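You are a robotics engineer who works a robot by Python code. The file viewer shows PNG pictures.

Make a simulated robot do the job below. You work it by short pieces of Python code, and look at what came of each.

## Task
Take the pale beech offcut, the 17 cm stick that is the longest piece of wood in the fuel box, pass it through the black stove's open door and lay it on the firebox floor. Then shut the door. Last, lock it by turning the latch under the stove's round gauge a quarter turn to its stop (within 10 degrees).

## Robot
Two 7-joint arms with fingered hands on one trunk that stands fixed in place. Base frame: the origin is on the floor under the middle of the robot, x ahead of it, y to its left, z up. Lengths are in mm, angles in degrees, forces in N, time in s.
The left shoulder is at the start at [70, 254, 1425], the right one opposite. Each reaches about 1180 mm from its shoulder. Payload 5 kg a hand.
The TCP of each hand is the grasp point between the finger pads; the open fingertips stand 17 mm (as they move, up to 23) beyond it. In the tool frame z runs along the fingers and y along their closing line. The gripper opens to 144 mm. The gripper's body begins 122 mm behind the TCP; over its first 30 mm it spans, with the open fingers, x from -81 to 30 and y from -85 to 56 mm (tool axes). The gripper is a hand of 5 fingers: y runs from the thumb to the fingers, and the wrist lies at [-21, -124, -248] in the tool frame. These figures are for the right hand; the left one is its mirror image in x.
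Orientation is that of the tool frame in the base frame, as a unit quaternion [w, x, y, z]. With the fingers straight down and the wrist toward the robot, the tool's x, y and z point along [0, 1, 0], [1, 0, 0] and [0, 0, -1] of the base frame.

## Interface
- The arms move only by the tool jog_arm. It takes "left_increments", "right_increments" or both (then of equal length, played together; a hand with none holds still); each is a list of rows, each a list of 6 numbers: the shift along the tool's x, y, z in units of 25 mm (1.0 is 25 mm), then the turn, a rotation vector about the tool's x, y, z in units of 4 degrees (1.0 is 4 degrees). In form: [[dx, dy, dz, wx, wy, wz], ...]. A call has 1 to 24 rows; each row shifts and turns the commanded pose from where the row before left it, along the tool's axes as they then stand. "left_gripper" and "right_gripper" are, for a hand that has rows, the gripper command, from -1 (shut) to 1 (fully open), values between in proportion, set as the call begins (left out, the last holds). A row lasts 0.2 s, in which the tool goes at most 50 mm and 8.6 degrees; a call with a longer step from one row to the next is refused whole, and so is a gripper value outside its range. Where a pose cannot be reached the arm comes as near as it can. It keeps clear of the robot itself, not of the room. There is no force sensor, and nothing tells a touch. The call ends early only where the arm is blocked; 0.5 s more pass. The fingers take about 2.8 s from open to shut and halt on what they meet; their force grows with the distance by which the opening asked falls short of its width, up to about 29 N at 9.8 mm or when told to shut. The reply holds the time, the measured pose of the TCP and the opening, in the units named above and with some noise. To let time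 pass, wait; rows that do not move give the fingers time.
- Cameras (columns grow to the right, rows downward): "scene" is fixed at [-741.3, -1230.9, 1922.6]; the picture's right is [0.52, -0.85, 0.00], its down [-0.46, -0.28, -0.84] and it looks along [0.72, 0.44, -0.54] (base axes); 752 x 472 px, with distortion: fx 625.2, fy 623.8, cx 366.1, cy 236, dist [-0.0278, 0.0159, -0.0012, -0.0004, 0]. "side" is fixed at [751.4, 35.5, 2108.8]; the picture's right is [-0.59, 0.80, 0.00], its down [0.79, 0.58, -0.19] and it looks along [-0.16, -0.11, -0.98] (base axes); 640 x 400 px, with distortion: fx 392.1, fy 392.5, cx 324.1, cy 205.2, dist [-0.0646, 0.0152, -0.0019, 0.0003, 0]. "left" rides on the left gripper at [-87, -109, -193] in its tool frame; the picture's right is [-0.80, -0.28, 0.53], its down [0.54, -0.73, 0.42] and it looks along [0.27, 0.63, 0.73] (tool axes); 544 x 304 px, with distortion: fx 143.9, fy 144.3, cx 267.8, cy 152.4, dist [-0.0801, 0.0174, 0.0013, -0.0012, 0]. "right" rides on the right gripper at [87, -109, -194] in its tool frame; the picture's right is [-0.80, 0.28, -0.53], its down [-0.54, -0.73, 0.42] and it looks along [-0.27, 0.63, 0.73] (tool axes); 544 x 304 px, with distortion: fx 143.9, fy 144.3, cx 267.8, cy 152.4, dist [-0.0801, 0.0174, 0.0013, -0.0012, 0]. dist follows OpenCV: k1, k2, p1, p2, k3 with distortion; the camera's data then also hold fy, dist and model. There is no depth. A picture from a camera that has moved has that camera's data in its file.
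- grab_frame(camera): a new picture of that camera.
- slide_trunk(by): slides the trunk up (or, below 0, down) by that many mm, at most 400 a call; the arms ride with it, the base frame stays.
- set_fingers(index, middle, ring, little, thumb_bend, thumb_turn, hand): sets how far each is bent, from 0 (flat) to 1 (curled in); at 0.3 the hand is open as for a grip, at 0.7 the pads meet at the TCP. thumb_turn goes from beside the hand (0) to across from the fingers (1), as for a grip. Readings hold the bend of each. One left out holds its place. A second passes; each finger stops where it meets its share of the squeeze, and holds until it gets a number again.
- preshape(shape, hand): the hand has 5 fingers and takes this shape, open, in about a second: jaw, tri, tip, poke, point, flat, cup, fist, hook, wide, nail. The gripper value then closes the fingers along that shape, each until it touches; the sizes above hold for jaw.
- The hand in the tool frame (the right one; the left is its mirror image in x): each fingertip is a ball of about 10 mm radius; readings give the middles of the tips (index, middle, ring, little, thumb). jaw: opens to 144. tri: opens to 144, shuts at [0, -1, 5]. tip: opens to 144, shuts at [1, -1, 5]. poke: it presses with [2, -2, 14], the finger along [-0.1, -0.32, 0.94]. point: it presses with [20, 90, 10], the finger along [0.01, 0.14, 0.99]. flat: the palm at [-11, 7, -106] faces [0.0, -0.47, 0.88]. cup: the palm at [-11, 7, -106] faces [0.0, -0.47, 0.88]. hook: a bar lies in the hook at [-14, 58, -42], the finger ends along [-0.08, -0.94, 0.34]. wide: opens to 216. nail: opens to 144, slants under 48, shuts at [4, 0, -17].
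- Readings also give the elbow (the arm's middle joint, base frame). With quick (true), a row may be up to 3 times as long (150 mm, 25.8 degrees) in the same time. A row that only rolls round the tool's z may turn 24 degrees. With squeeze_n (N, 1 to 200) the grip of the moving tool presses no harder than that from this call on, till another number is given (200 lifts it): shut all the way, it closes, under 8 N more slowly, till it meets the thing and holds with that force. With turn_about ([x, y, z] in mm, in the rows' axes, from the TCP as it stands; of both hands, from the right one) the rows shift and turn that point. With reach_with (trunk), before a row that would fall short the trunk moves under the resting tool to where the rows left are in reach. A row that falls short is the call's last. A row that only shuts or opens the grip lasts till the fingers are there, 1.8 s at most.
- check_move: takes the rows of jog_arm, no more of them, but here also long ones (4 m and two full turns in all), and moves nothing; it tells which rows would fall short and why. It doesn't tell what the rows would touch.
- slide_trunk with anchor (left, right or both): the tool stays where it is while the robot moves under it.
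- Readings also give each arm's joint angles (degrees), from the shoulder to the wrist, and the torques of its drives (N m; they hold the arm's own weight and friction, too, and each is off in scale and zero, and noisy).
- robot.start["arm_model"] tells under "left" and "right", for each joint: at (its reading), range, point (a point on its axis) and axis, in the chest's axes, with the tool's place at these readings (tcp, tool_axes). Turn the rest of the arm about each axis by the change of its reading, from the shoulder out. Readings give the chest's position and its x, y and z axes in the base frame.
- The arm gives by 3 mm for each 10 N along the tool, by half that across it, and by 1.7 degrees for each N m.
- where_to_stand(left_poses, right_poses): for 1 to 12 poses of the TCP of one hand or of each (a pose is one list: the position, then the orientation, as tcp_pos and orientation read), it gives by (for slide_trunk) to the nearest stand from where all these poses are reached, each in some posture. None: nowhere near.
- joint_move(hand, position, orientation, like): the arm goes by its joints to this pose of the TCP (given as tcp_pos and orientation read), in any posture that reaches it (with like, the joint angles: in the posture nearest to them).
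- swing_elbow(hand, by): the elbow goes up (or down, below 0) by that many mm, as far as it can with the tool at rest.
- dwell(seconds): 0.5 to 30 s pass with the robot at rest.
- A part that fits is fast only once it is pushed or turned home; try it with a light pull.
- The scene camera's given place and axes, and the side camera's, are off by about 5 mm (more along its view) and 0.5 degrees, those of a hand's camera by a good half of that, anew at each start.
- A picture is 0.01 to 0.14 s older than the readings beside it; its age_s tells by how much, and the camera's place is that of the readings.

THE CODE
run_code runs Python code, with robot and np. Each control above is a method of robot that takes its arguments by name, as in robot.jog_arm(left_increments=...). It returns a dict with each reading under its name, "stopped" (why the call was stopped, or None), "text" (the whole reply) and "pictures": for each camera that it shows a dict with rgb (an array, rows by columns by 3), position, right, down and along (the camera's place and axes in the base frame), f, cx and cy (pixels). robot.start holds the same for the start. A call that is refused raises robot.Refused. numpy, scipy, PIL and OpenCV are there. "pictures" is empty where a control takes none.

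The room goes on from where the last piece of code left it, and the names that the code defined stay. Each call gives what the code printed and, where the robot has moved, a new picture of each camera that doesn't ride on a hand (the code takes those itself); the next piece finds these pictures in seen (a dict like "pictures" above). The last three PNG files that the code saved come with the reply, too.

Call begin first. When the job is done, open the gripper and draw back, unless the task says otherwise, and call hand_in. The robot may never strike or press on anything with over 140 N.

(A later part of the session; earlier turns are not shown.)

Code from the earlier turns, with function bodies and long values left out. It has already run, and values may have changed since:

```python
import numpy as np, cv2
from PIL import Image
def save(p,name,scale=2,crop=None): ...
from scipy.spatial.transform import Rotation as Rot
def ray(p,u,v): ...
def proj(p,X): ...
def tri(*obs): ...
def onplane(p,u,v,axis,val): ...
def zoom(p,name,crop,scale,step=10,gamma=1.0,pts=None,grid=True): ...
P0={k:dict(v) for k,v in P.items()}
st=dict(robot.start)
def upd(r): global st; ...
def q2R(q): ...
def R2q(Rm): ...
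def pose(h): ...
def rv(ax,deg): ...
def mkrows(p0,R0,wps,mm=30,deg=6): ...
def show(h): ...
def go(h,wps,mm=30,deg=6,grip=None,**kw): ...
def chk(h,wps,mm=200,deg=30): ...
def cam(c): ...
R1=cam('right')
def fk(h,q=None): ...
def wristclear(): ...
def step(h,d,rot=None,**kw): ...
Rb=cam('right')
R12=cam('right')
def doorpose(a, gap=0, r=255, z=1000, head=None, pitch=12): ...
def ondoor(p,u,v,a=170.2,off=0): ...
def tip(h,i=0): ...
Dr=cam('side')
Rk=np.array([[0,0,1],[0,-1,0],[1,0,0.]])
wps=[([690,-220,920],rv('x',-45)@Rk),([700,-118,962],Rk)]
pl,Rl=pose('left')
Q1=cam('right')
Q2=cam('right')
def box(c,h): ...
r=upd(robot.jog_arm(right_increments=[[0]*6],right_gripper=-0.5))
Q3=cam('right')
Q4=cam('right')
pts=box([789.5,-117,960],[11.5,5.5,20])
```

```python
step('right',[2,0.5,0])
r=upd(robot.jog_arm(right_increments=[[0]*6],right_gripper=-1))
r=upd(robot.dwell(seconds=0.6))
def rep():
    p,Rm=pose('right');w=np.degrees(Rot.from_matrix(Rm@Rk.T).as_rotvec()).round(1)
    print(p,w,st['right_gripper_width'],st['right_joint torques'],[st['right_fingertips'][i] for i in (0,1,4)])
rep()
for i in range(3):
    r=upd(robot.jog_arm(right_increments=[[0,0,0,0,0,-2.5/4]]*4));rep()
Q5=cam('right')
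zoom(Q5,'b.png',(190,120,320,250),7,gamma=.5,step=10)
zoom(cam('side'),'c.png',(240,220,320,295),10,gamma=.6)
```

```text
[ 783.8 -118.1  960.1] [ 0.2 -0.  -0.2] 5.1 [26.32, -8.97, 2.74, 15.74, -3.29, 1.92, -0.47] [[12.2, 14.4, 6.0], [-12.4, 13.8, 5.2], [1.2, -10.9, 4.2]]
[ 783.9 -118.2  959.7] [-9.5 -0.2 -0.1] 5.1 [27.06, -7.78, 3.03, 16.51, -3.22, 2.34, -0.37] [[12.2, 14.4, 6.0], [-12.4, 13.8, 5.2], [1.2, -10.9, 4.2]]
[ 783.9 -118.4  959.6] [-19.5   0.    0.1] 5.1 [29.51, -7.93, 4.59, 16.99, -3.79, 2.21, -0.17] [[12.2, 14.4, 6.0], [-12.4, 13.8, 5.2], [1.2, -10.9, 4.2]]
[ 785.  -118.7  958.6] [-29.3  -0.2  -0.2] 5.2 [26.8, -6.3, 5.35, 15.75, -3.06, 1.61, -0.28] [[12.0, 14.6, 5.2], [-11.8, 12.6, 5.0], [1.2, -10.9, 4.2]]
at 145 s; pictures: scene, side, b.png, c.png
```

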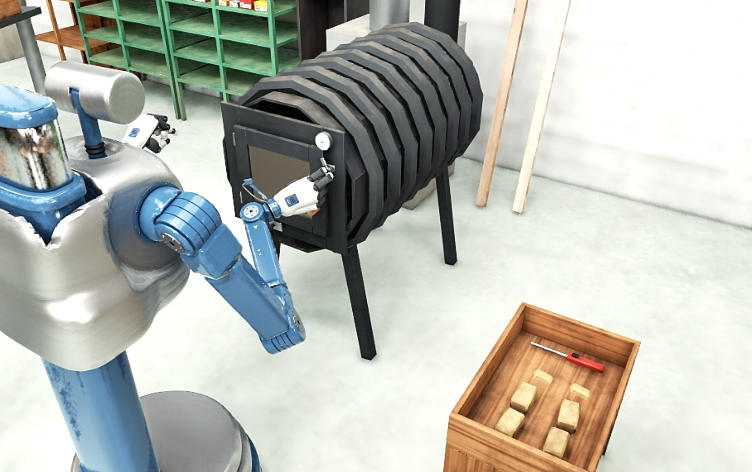

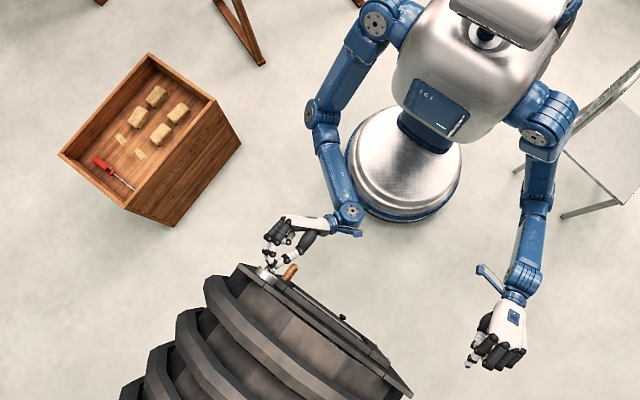

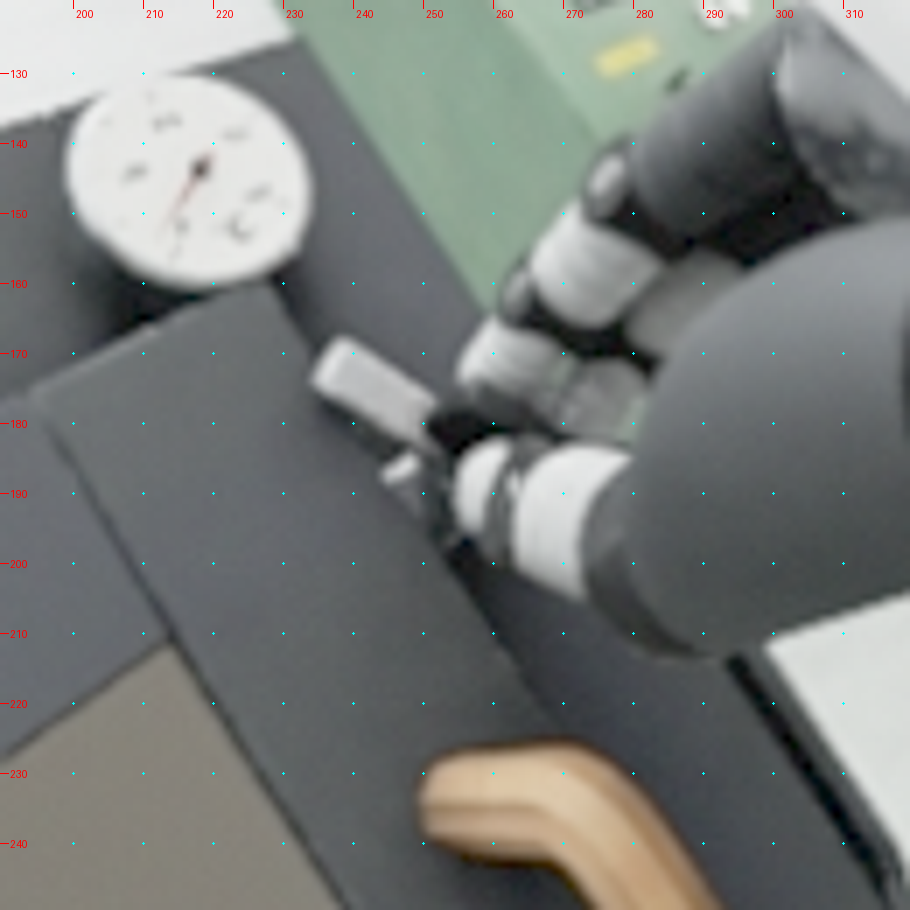

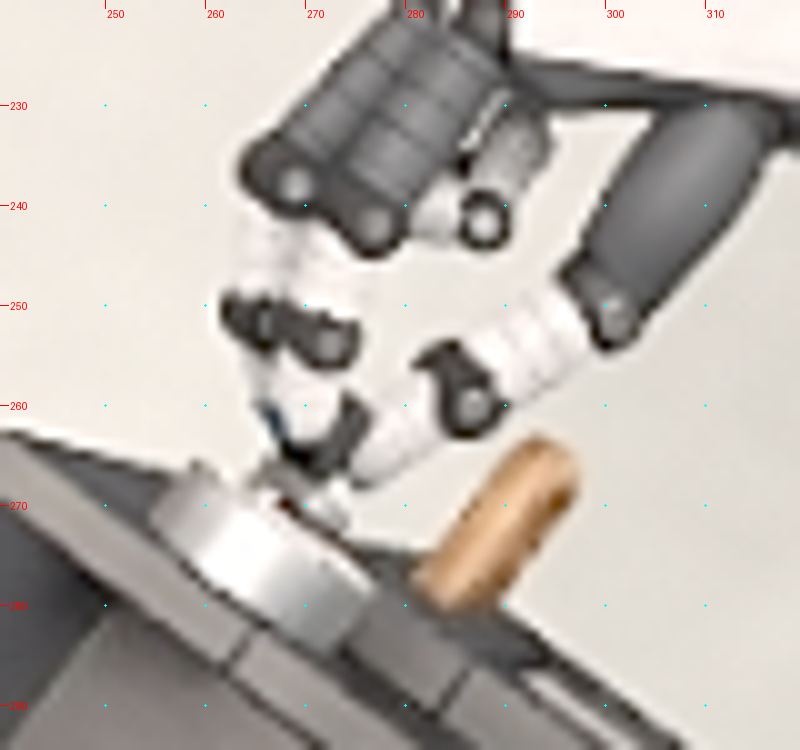

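```python
ims=[]
for i in range(5):
    r=upd(robot.jog_arm(right_increments=[[0,0,0,0,0,-2.5/4]]*4));rep()
    ims.append(cam('right')['rgb'][130:240,200:300])
    if r['stopped'] or abs(st['right_joint torques'][6]+0.3)>0.9: break
im=np.hstack(ims);Image.fromarray((255*(im/255)**.55).astype(np.uint8)).resize((im.shape[1]*3,im.shape[0]*3),Image.BICUBIC).save('a.png')
Q6=cam('right')
zoom(Q6,'b.png',(190,110,320,240),7,gamma=.5,step=10)
```

```text
[ 785.1 -118.9  958.4] [-39.7  -0.2  -0.2] 5.3 [27.7, -5.39, 7.27, 15.58, -3.22, 1.34, -0.27] [[11.9, 13.8, 5.5], [-11.8, 12.6, 5.0], [1.2, -10.9, 4.2]]
[ 785.  -119.   958.3] [-49.2   0.   -0.3] 5.2 [28.48, -2.81, 8.13, 16.58, -3.65, 1.09, 0.04] [[11.9, 13.8, 5.5], [-11.8, 12.6, 5.0], [1.2, -10.9, 4.2]]
[ 784.2 -118.8  958.7] [-59.5  -0.2   0. ] 5.2 [26.5, -0.85, 8.97, 14.96, -3.28, 0.71, -0.24] [[11.9, 13.8, 5.5], [-11.8, 12.6, 5.0], [1.2, -10.9, 4.2]]
[ 784.2 -119.   958.7] [-69.4  -0.1  -0.1] 5.2 [27.95, -0.45, 10.45, 15.6, -3.38, 0.48, 0.0] [[11.9, 13.8, 5.5], [-11.8, 12.6, 5.0], [1.2, -10.9, 4.2]]
[ 784.3 -119.2  958.7] [-79.8  -0.3   0.1] 5.3 [28.47, -0.38, 11.62, 16.52, -3.33, -0.05, 0.04] [[11.9, 13.8, 5.5], [-11.8, 12.6, 5.0], [1.2, -10.9, 4.2]]
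at 150 s; pictures: scene, side, a.png, b.png
```

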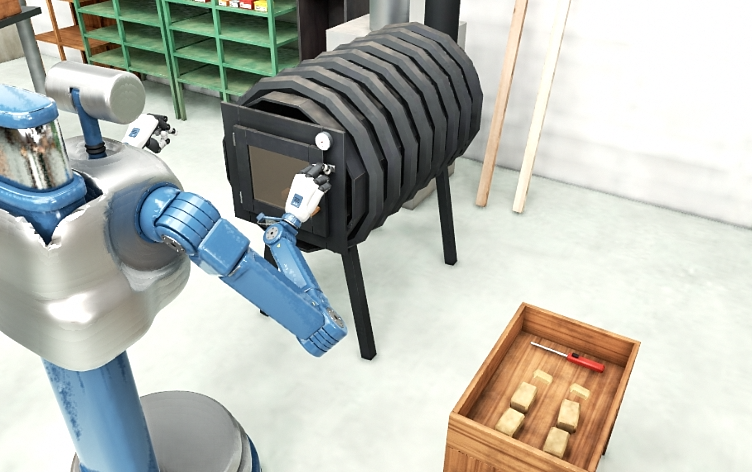

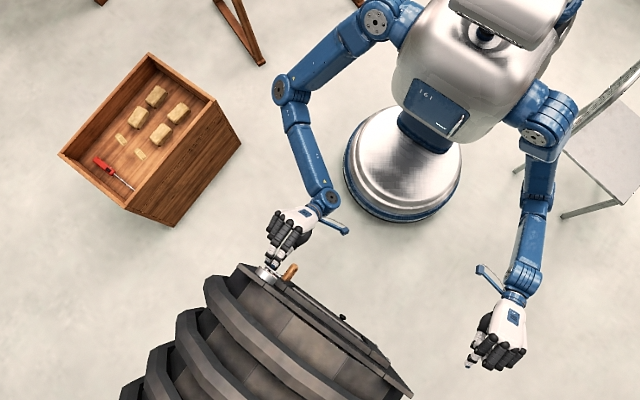

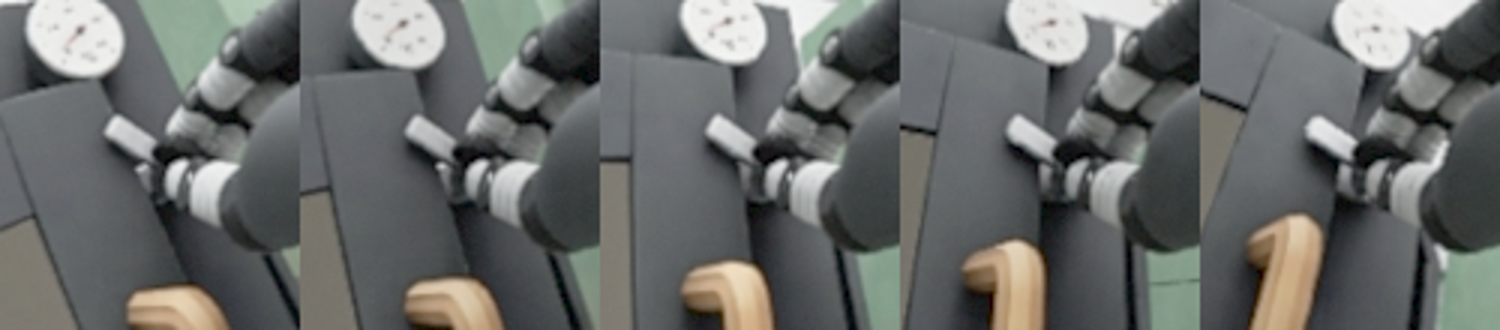

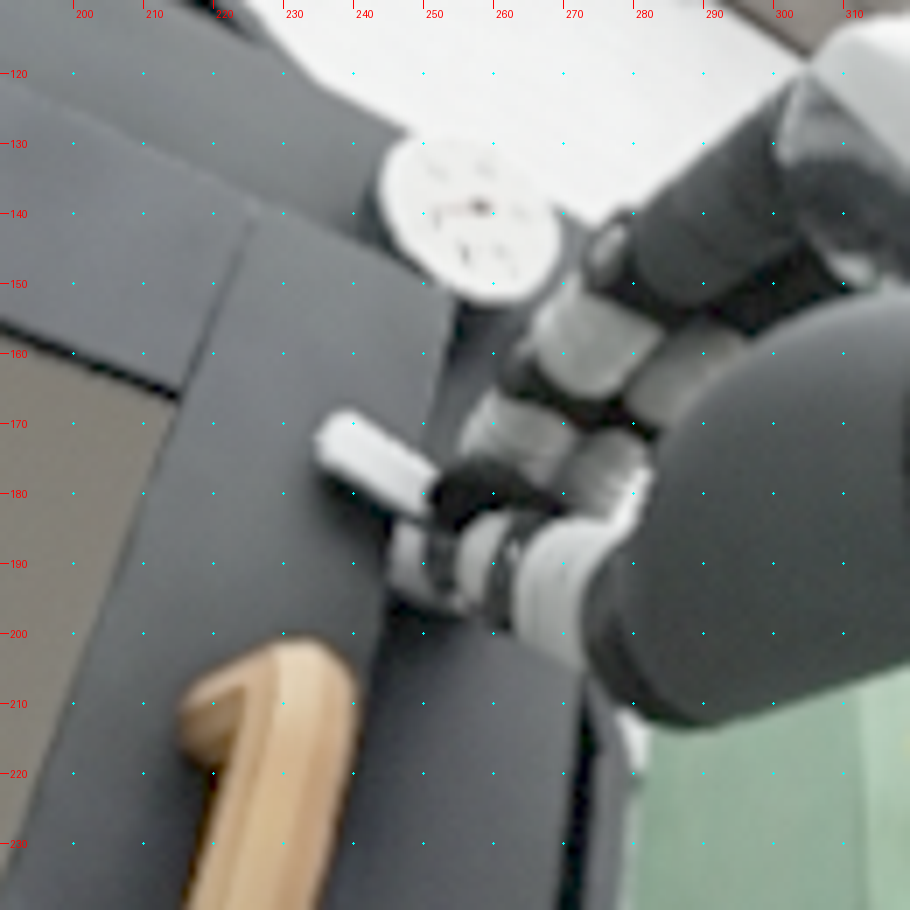

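```python
def barang(Q):
    a=np.asarray(Q['rgb']).astype(float).mean(2)
    sub=a[162:186,228:248];m=sub>(sub.max()+np.median(sub))/2
    vv,uu=np.nonzero(m);u,v=uu.mean()+228,vv.mean()+162
    X=onplane(Q,u,v,0,806);return round(u,1),round(v,1),X,round(float(np.degrees(np.arctan2(X[1]+118,X[2]-959.5))),1)
print(barang(Q5),barang(Q6))
ims=[]
for i in range(6):
    r=upd(robot.jog_arm(right_increments=[[0,0,0,0,0,-1.5/4]]*2));rep()
    Q=cam('right');print('   ',barang(Q))
    ims.append(Q['rgb'][140:220,215:295])
    f=st['right_fingertips']
    if r['stopped'] or abs(f[0][1]-f[1][1]-1.2)>2.5: break
im=np.hstack(ims);Image.fromarray((255*(im/255)**.55).astype(np.uint8)).resize((im.shape[1]*3,im.shape[0]*3),Image.BICUBIC).save('a.png')
zoom(Q,'b.png',(190,110,320,240),7,gamma=.5,step=10)
```

```text
(np.float64(241.5), np.float64(174.1), array([ 806. , -102. ,  993.8]), 25.0) (np.float64(241.8), np.float64(174.2), array([806. , -82.3, 969.2]), 74.8)
[ 784.3 -119.3  958.8] [-82.4  -0.    0.1] 5.3 [27.87, 2.15, 12.69, 16.54, -3.23, -0.16, 0.2] [[11.9, 13.8, 5.5], [-11.8, 12.6, 5.0], [1.2, -10.9, 4.2]]
    (np.float64(242.0), np.float64(174.1), array([806. , -83.1, 967.8]), 76.6)
[ 783.9 -119.9  957.8] [-85.4  -0.1   0.1] 5.3 [27.64, 1.52, 12.02, 14.95, -3.05, -0.17, 0.08] [[11.9, 13.8, 5.5], [-11.8, 12.6, 5.0], [1.2, -10.9, 4.2]]
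    (np.float64(241.9), np.float64(174.1), array([806. , -82.7, 965.1]), 81.0)
[ 783.9 -119.9  957.8] [-88.5  -0.1  -0.1] 5.3 [27.78, 2.13, 12.7, 15.56, -2.92, -0.45, 0.11] [[11.9, 13.8, 5.5], [-11.8, 12.6, 5.0], [1.2, -10.9, 4.2]]
    (np.float64(242.0), np.float64(174.1), array([806. , -82.7, 962.6]), 85.0)
[ 783.9 -120.1  957.8] [-91.4  -0.2   0.2] 5.3 [28.2, 0.89, 13.65, 16.08, -2.98, -0.96, 0.05] [[11.9, 13.8, 5.5], [-11.8, 12.6, 5.0], [1.2, -10.9, 4.2]]
    (np.float64(242.1), np.float64(174.2), array([806. , -82.2, 962.2]), 85.7)
[ 783.9 -120.1  957.9] [-94.4  -0.2   0.2] 5.3 [28.17, 3.8, 13.9, 15.32, -3.29, -0.61, 0.1] [[11.9, 13.8, 5.5], [-11.8, 12.6, 5.0], [1.2, -10.9, 4.2]]
    (np.float64(242.1), np.float64(173.9), array([806. , -82. , 959.5]), 90.0)
[ 783.9 -120.1  958.7] [-97.1  -0.   -0.1] 5.2 [28.34, 1.79, 13.26, 15.24, -2.83, 0.26, 0.08] [[12.8, 14.0, 6.8], [-13.3, 11.9, 5.4], [0.3, -12.1, 3.6]]
    (np.float64(242.3), np.float64(173.4), array([806. , -84. , 958.9]), 91.0)
at 154 s; pictures: scene, side, a.png, b.png
```

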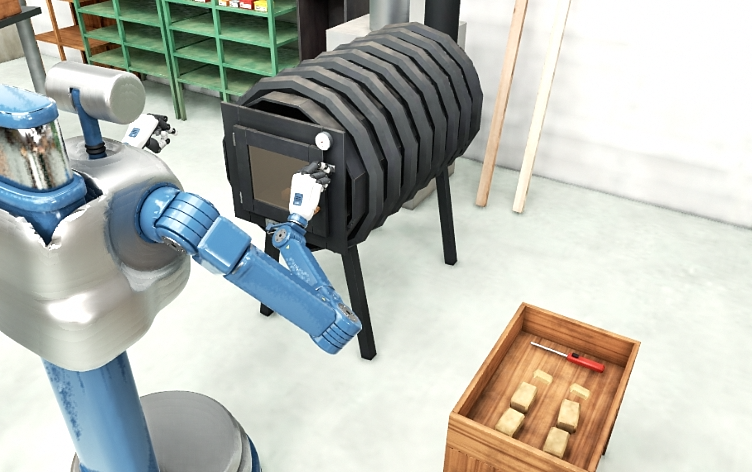

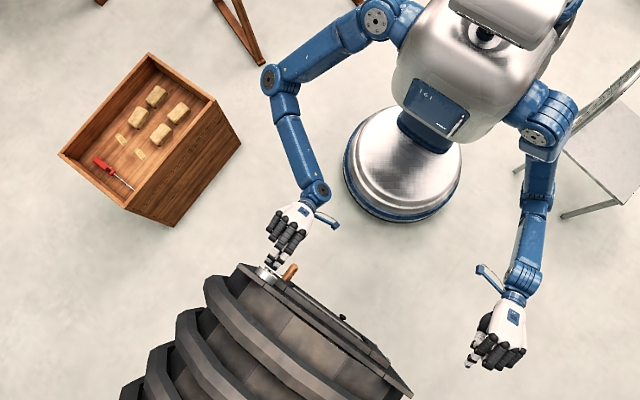

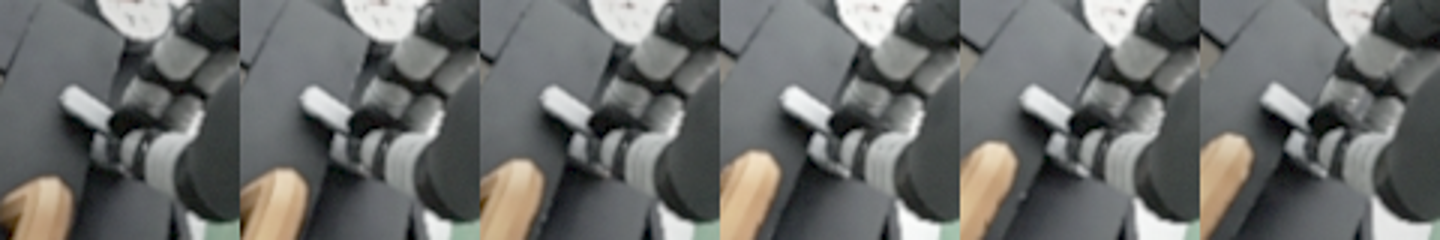

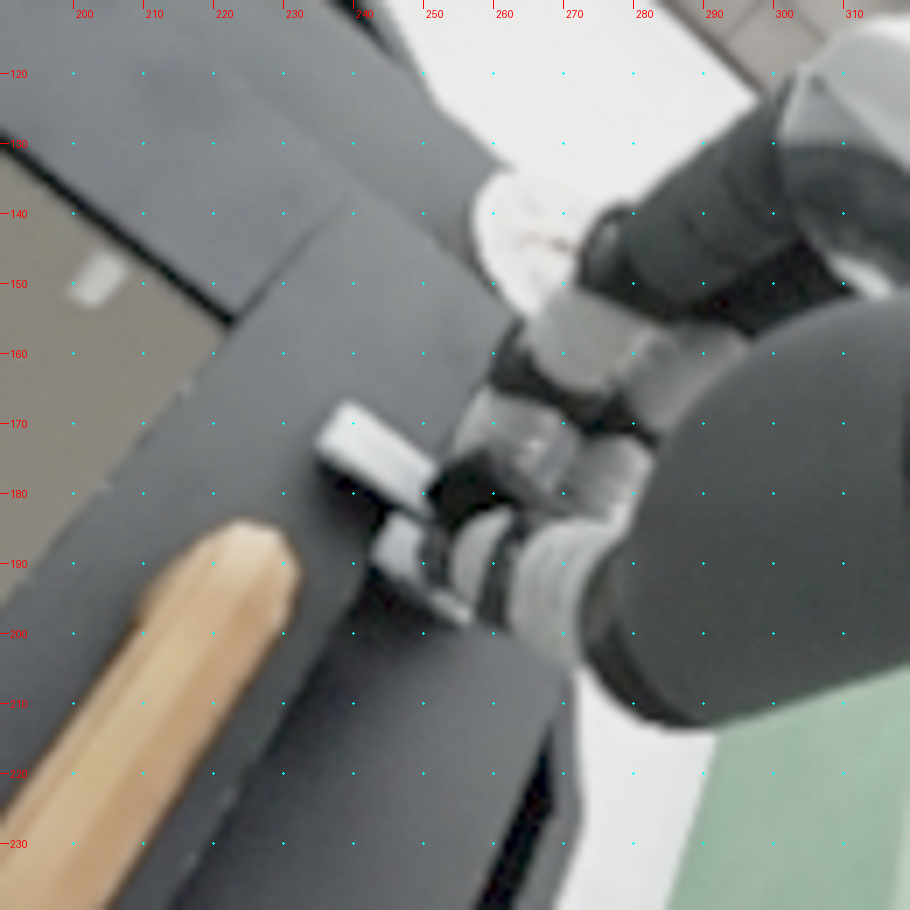

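```python
r=upd(robot.jog_arm(right_increments=[[0,0,0,0,0,-1.5/4]]*2));rep()
Q=cam('right');print('   ',barang(Q))
zoom(Q,'b.png',(190,110,320,240),7,gamma=.5,step=10)
```

```text
[ 783.8 -120.5  958.8] [-100.2   -0.3   -0.2] 4.9 [26.74, 2.06, 11.59, 15.12, -2.75, 0.6, 0.07] [[13.4, 15.8, 6.2], [-13.1, 10.9, 4.2], [1.9, -11.4, 3.2]]
    (np.float64(242.5), np.float64(173.3), array([806. , -82.4, 958.1]), 92.3)
at 155 s; pictures: scene, side, b.png
```

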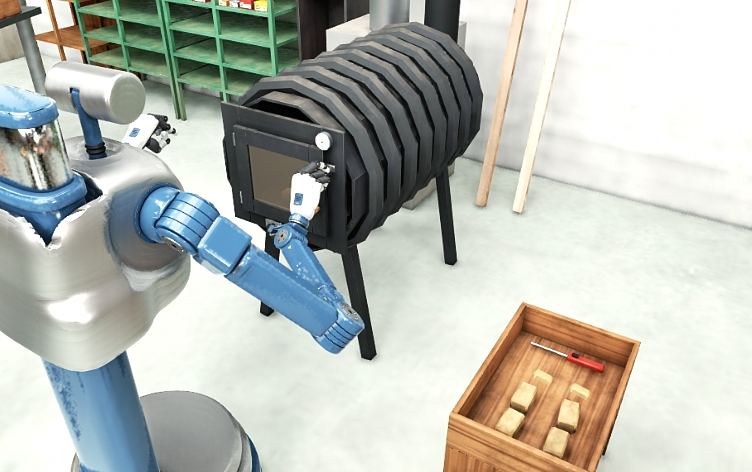

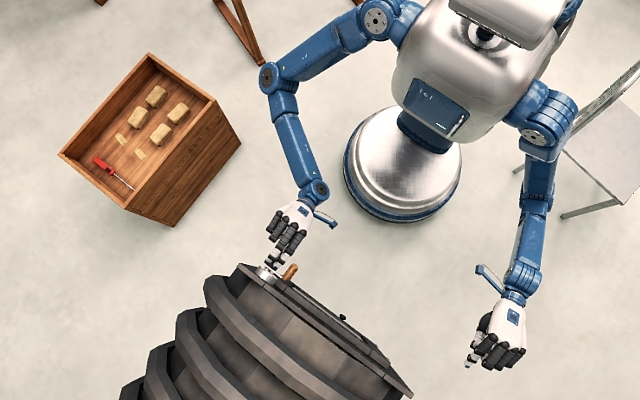

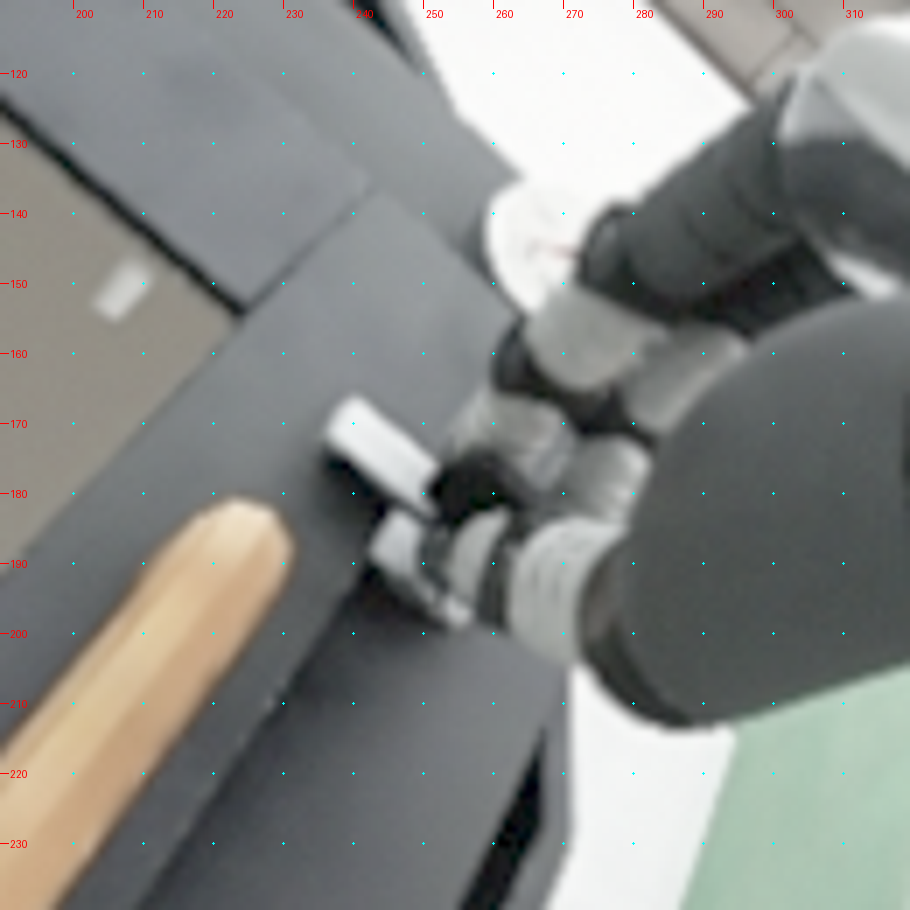

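```python
r=upd(robot.jog_arm(right_increments=[[0,0,0,0,0,1.5/4]]*2));rep()
r=upd(robot.jog_arm(right_increments=[[0]*6],right_gripper=-0.55));rep()
r=upd(robot.dwell(seconds=0.5));rep()
p,Rm=pose('right')
go('right',[(p+[-45,0,0],Rm)],mm=8)
go('right',[([735,-190,900],rv('x',-90)@Rk)],mm=15,deg=3)
Q7=cam('right')
u,v=proj(Q7,[806,-105,965])[0].astype(int)
ref=[[806,-118+50*np.sin(np.radians(a)),959.5+50*np.cos(np.radians(a))] for a in (80,90,100)]+[[806,-118,959.5]]
zoom(Q7,'a.png',(u-45,v-45,u+45,v+45),10,gamma=.5,step=5,pts=ref)
zoom(cam('scene'),'c.png',(290,125,350,205),12,gamma=.6)
```

```text
[ 783.9 -120.3  958.7] [-97.6  -0.2   0. ] 4.8 [26.53, 2.91, 12.22, 14.85, -2.69, 0.29, -0.05] [[13.4, 15.8, 6.2], [-11.5, 12.2, 4.9], [1.9, -11.4, 3.2]]
[ 782.9 -117.6  959.8] [-97.6  -0.3   0.2] 32.3 [26.84, 6.58, 15.33, 13.22, -2.19, -1.67, -0.12] [[12.7, 26.0, 6.4], [-11.4, 26.4, 4.2], [-0.9, -27.8, 3.9]]
[ 782.9 -117.2  959.8] [-97.6  -0.4   0.2] 32.3 [26.95, 5.67, 14.89, 13.42, -2.25, -1.61, -0.01] [[12.7, 26.0, 6.4], [-11.4, 26.4, 4.2], [-0.9, -27.8, 3.9]]
err [ 0.3 -0.7 -0.6] [-0.1  0.1 -0.1]
right t 159.6 p [ 738.2 -117.9  959.2] y [-0.001  0.133  0.991] z [1.    0.005 0.001] w 32.3 q [24.7, 38.0, -57.1, 115.1, -89.8, -58.6, 100.1] elb [250.7, -518.5, 828.3] chest 1174.2
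err [ 1.3 -0.7  0.8] [ 0.1 -0.   0.1]
right t 161.5 p [ 736.3 -190.7  900.8] y [ 0.    -0.002  1.   ] z [1.    0.002 0.   ] w 32.3 q [20.6, 42.4, -56.7, 109.9, -94.7, -65.4, 117.3] elb [215.4, -547.7, 840.5] chest 1174.2
at 162 s; pictures: scene, side, a.png, c.png
```

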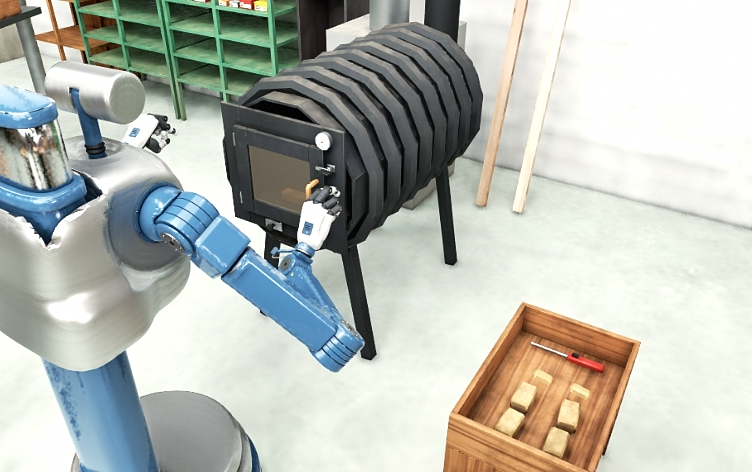

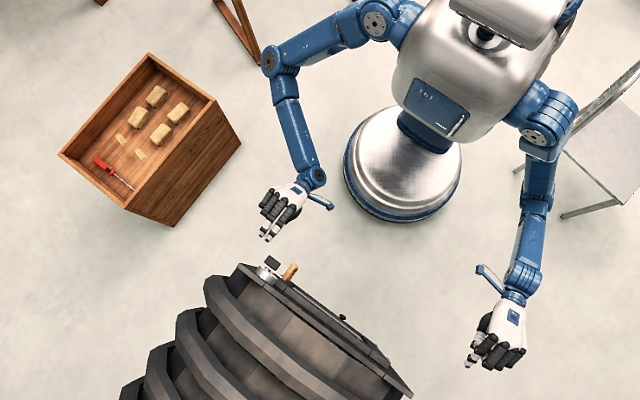

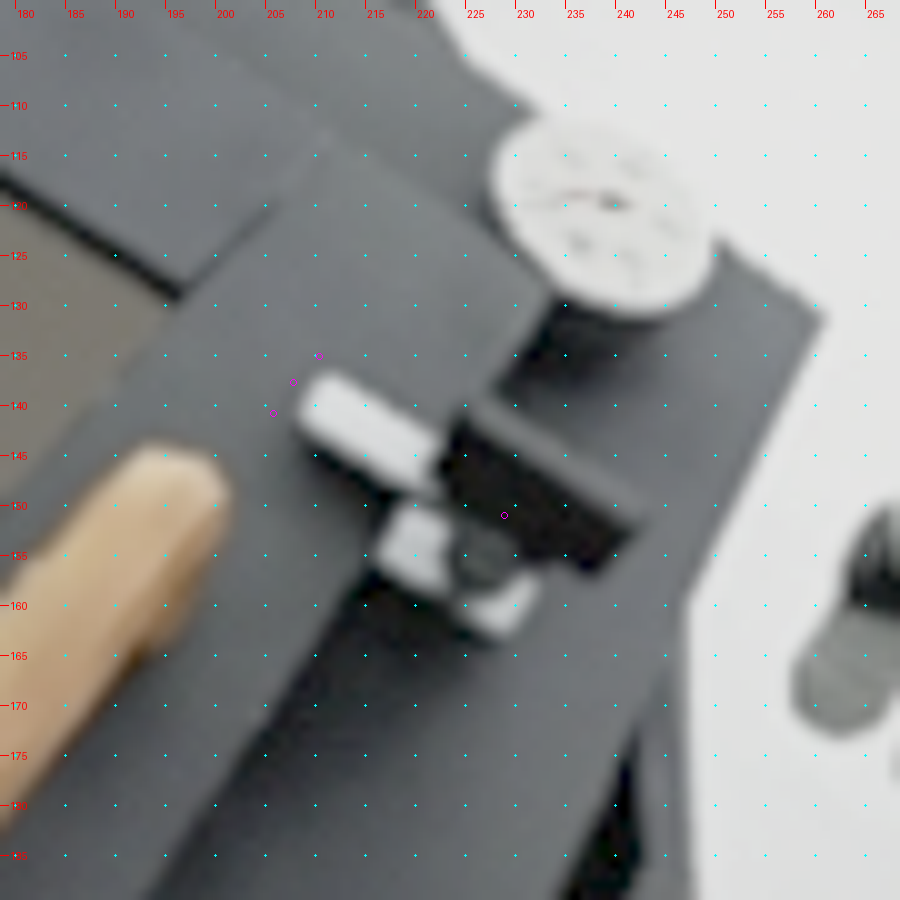

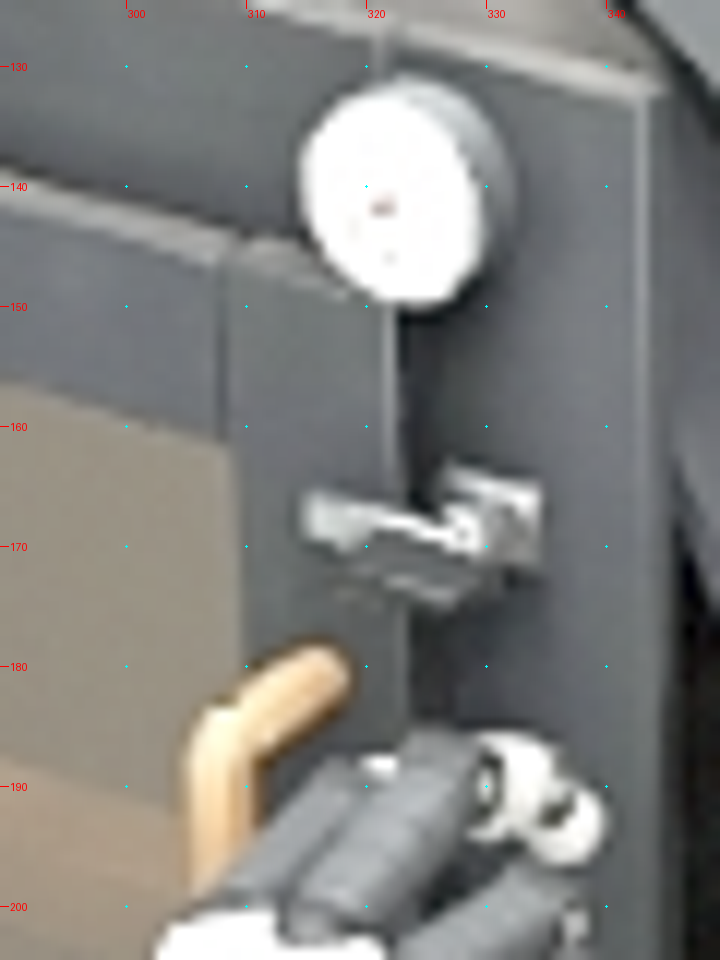

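```python
print(onplane(Q7,210,138.8,0,806),onplane(Q7,221.5,146,0,806),onplane(Q7,226,139,0,778),onplane(Q7,243,150.5,0,778))
go('right',[([690,-380,900],rv('x',-90)@Rk)],mm=20)
upd(robot.preshape(shape='jaw',hand='right'));upd(robot.preshape(shape='jaw',hand='left'))
upd(robot.jog_arm(right_increments=[[0]*6],left_increments=[[0]*6],right_gripper=1,left_gripper=1))
upd(robot.dwell(seconds=3));show('right');show('left')
Sf=cam('scene');Df=cam('side')
zoom(Sf,'a.png',(210,90,370,270),5.5,gamma=.6,grid=False)
a=np.hstack([P0['scene']['rgb'][290:472,440:650],Sf['rgb'][290:472,440:650]]);Image.fromarray(a.astype(np.uint8)).resize((a.shape[1]*3,a.shape[0]*3),Image.BICUBIC).save('b.png')
zoom(Df,'c.png',(230,230,430,400),4.5,gamma=.6,grid=False)
```

```text
[806.  -72.5 960.1] [806.  -99.5 960.3] [778.  -99.5 961.5] [ 778.  -139.4  960.5]
err [-1.3 -0.1  0.8] [-0.1 -0.1  0.1]
right t 164.6 p [ 688.7 -380.1  900.8] y [-0.001  0.001  1.   ] z [1.    0.001 0.001] w 32.2 q [12.0, 63.9, -51.7, 112.5, -94.3, -71.7, 135.8] elb [139.6, -660.6, 953.2] chest 1173.2
right t 170.2 p [ 688.7 -380.1  900.9] y [ 0.001 -0.001  1.   ] z [ 1.    -0.001 -0.001] w 143.0 q [12.0, 64.0, -51.7, 112.5, -94.3, -71.7, 135.8] elb [139.6, -660.6, 953.2] chest 1173.2
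left t 170.2 p [ 688.4  477.  1007.2] y [0.427 0.056 0.903] z [ 0.901  0.054 -0.429] w 142.8 q [-7.2, 25.8, 22.4, 130.7, 21.2, -27.1, 12.5] elb [51.3, 471.1, 755.0] chest 1173.2
at 170 s; pictures: scene, side, a.png, b.png, c.png
```

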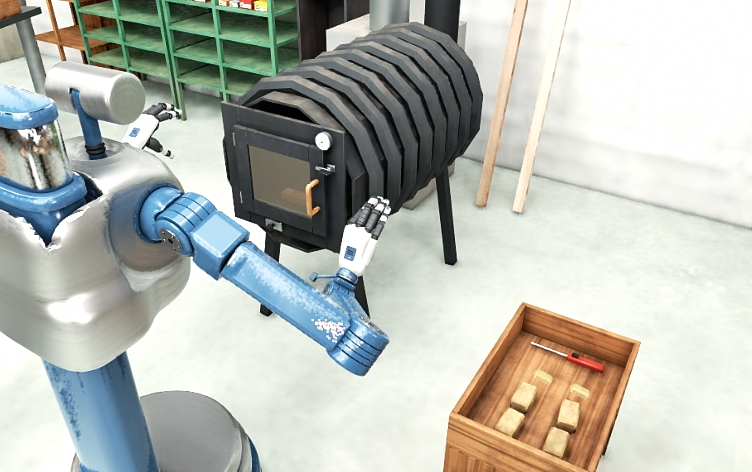

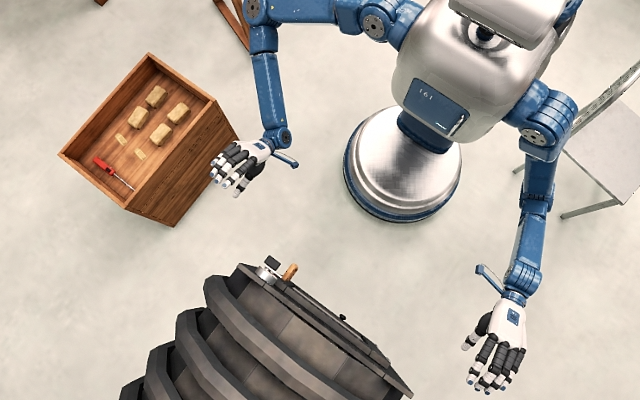

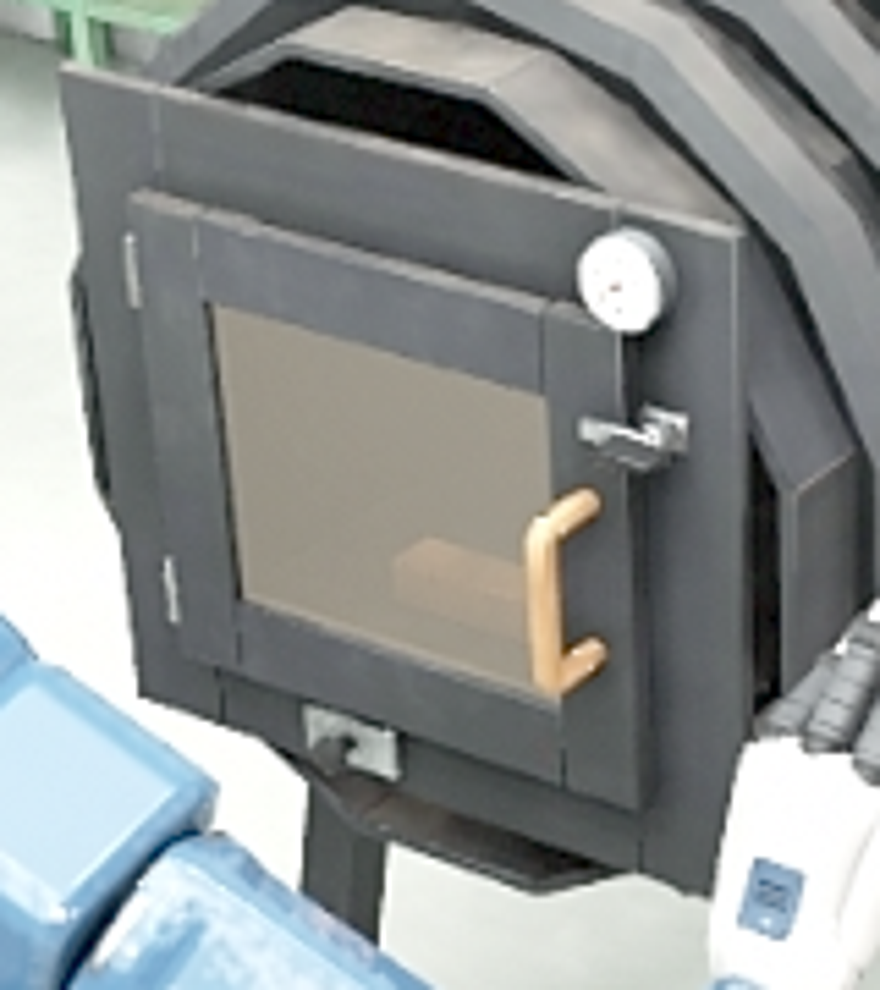

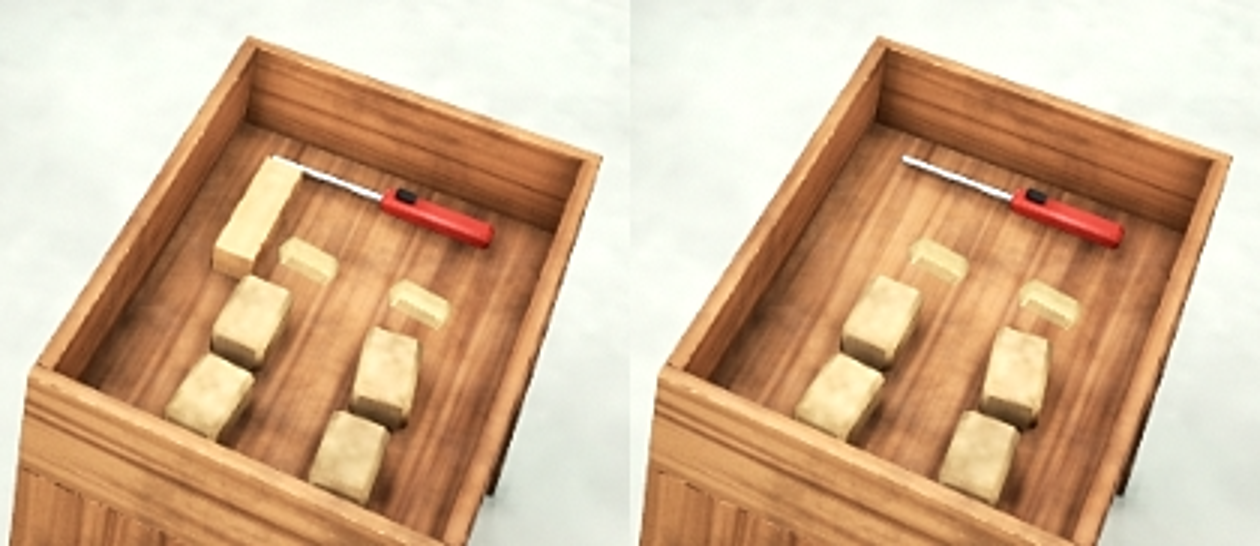

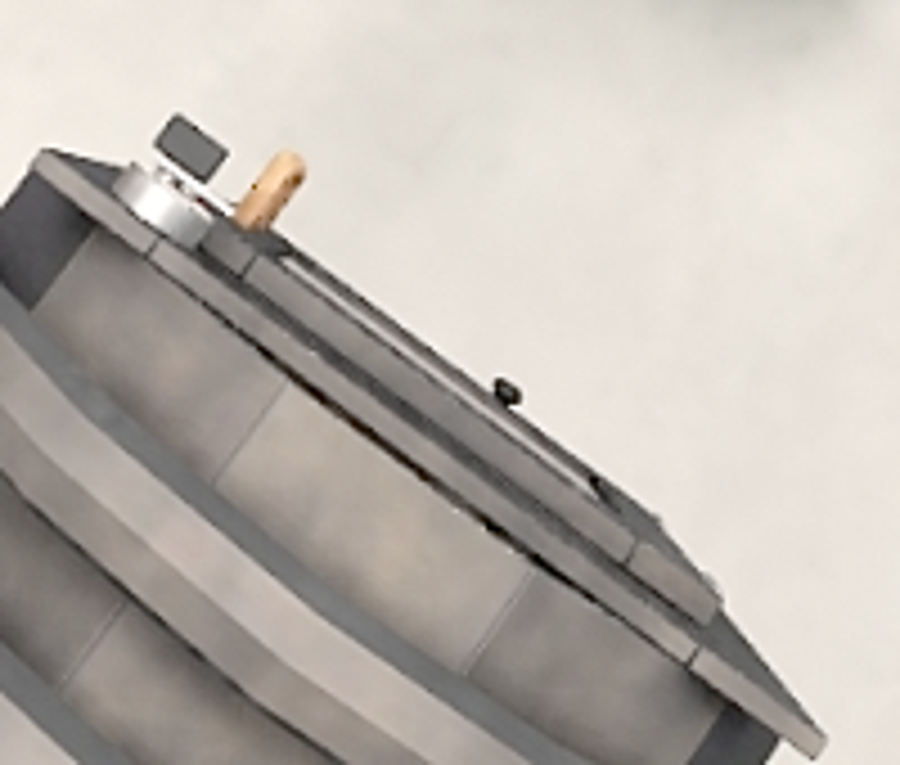

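Request:
hand_in()

```text
Handed in.
```

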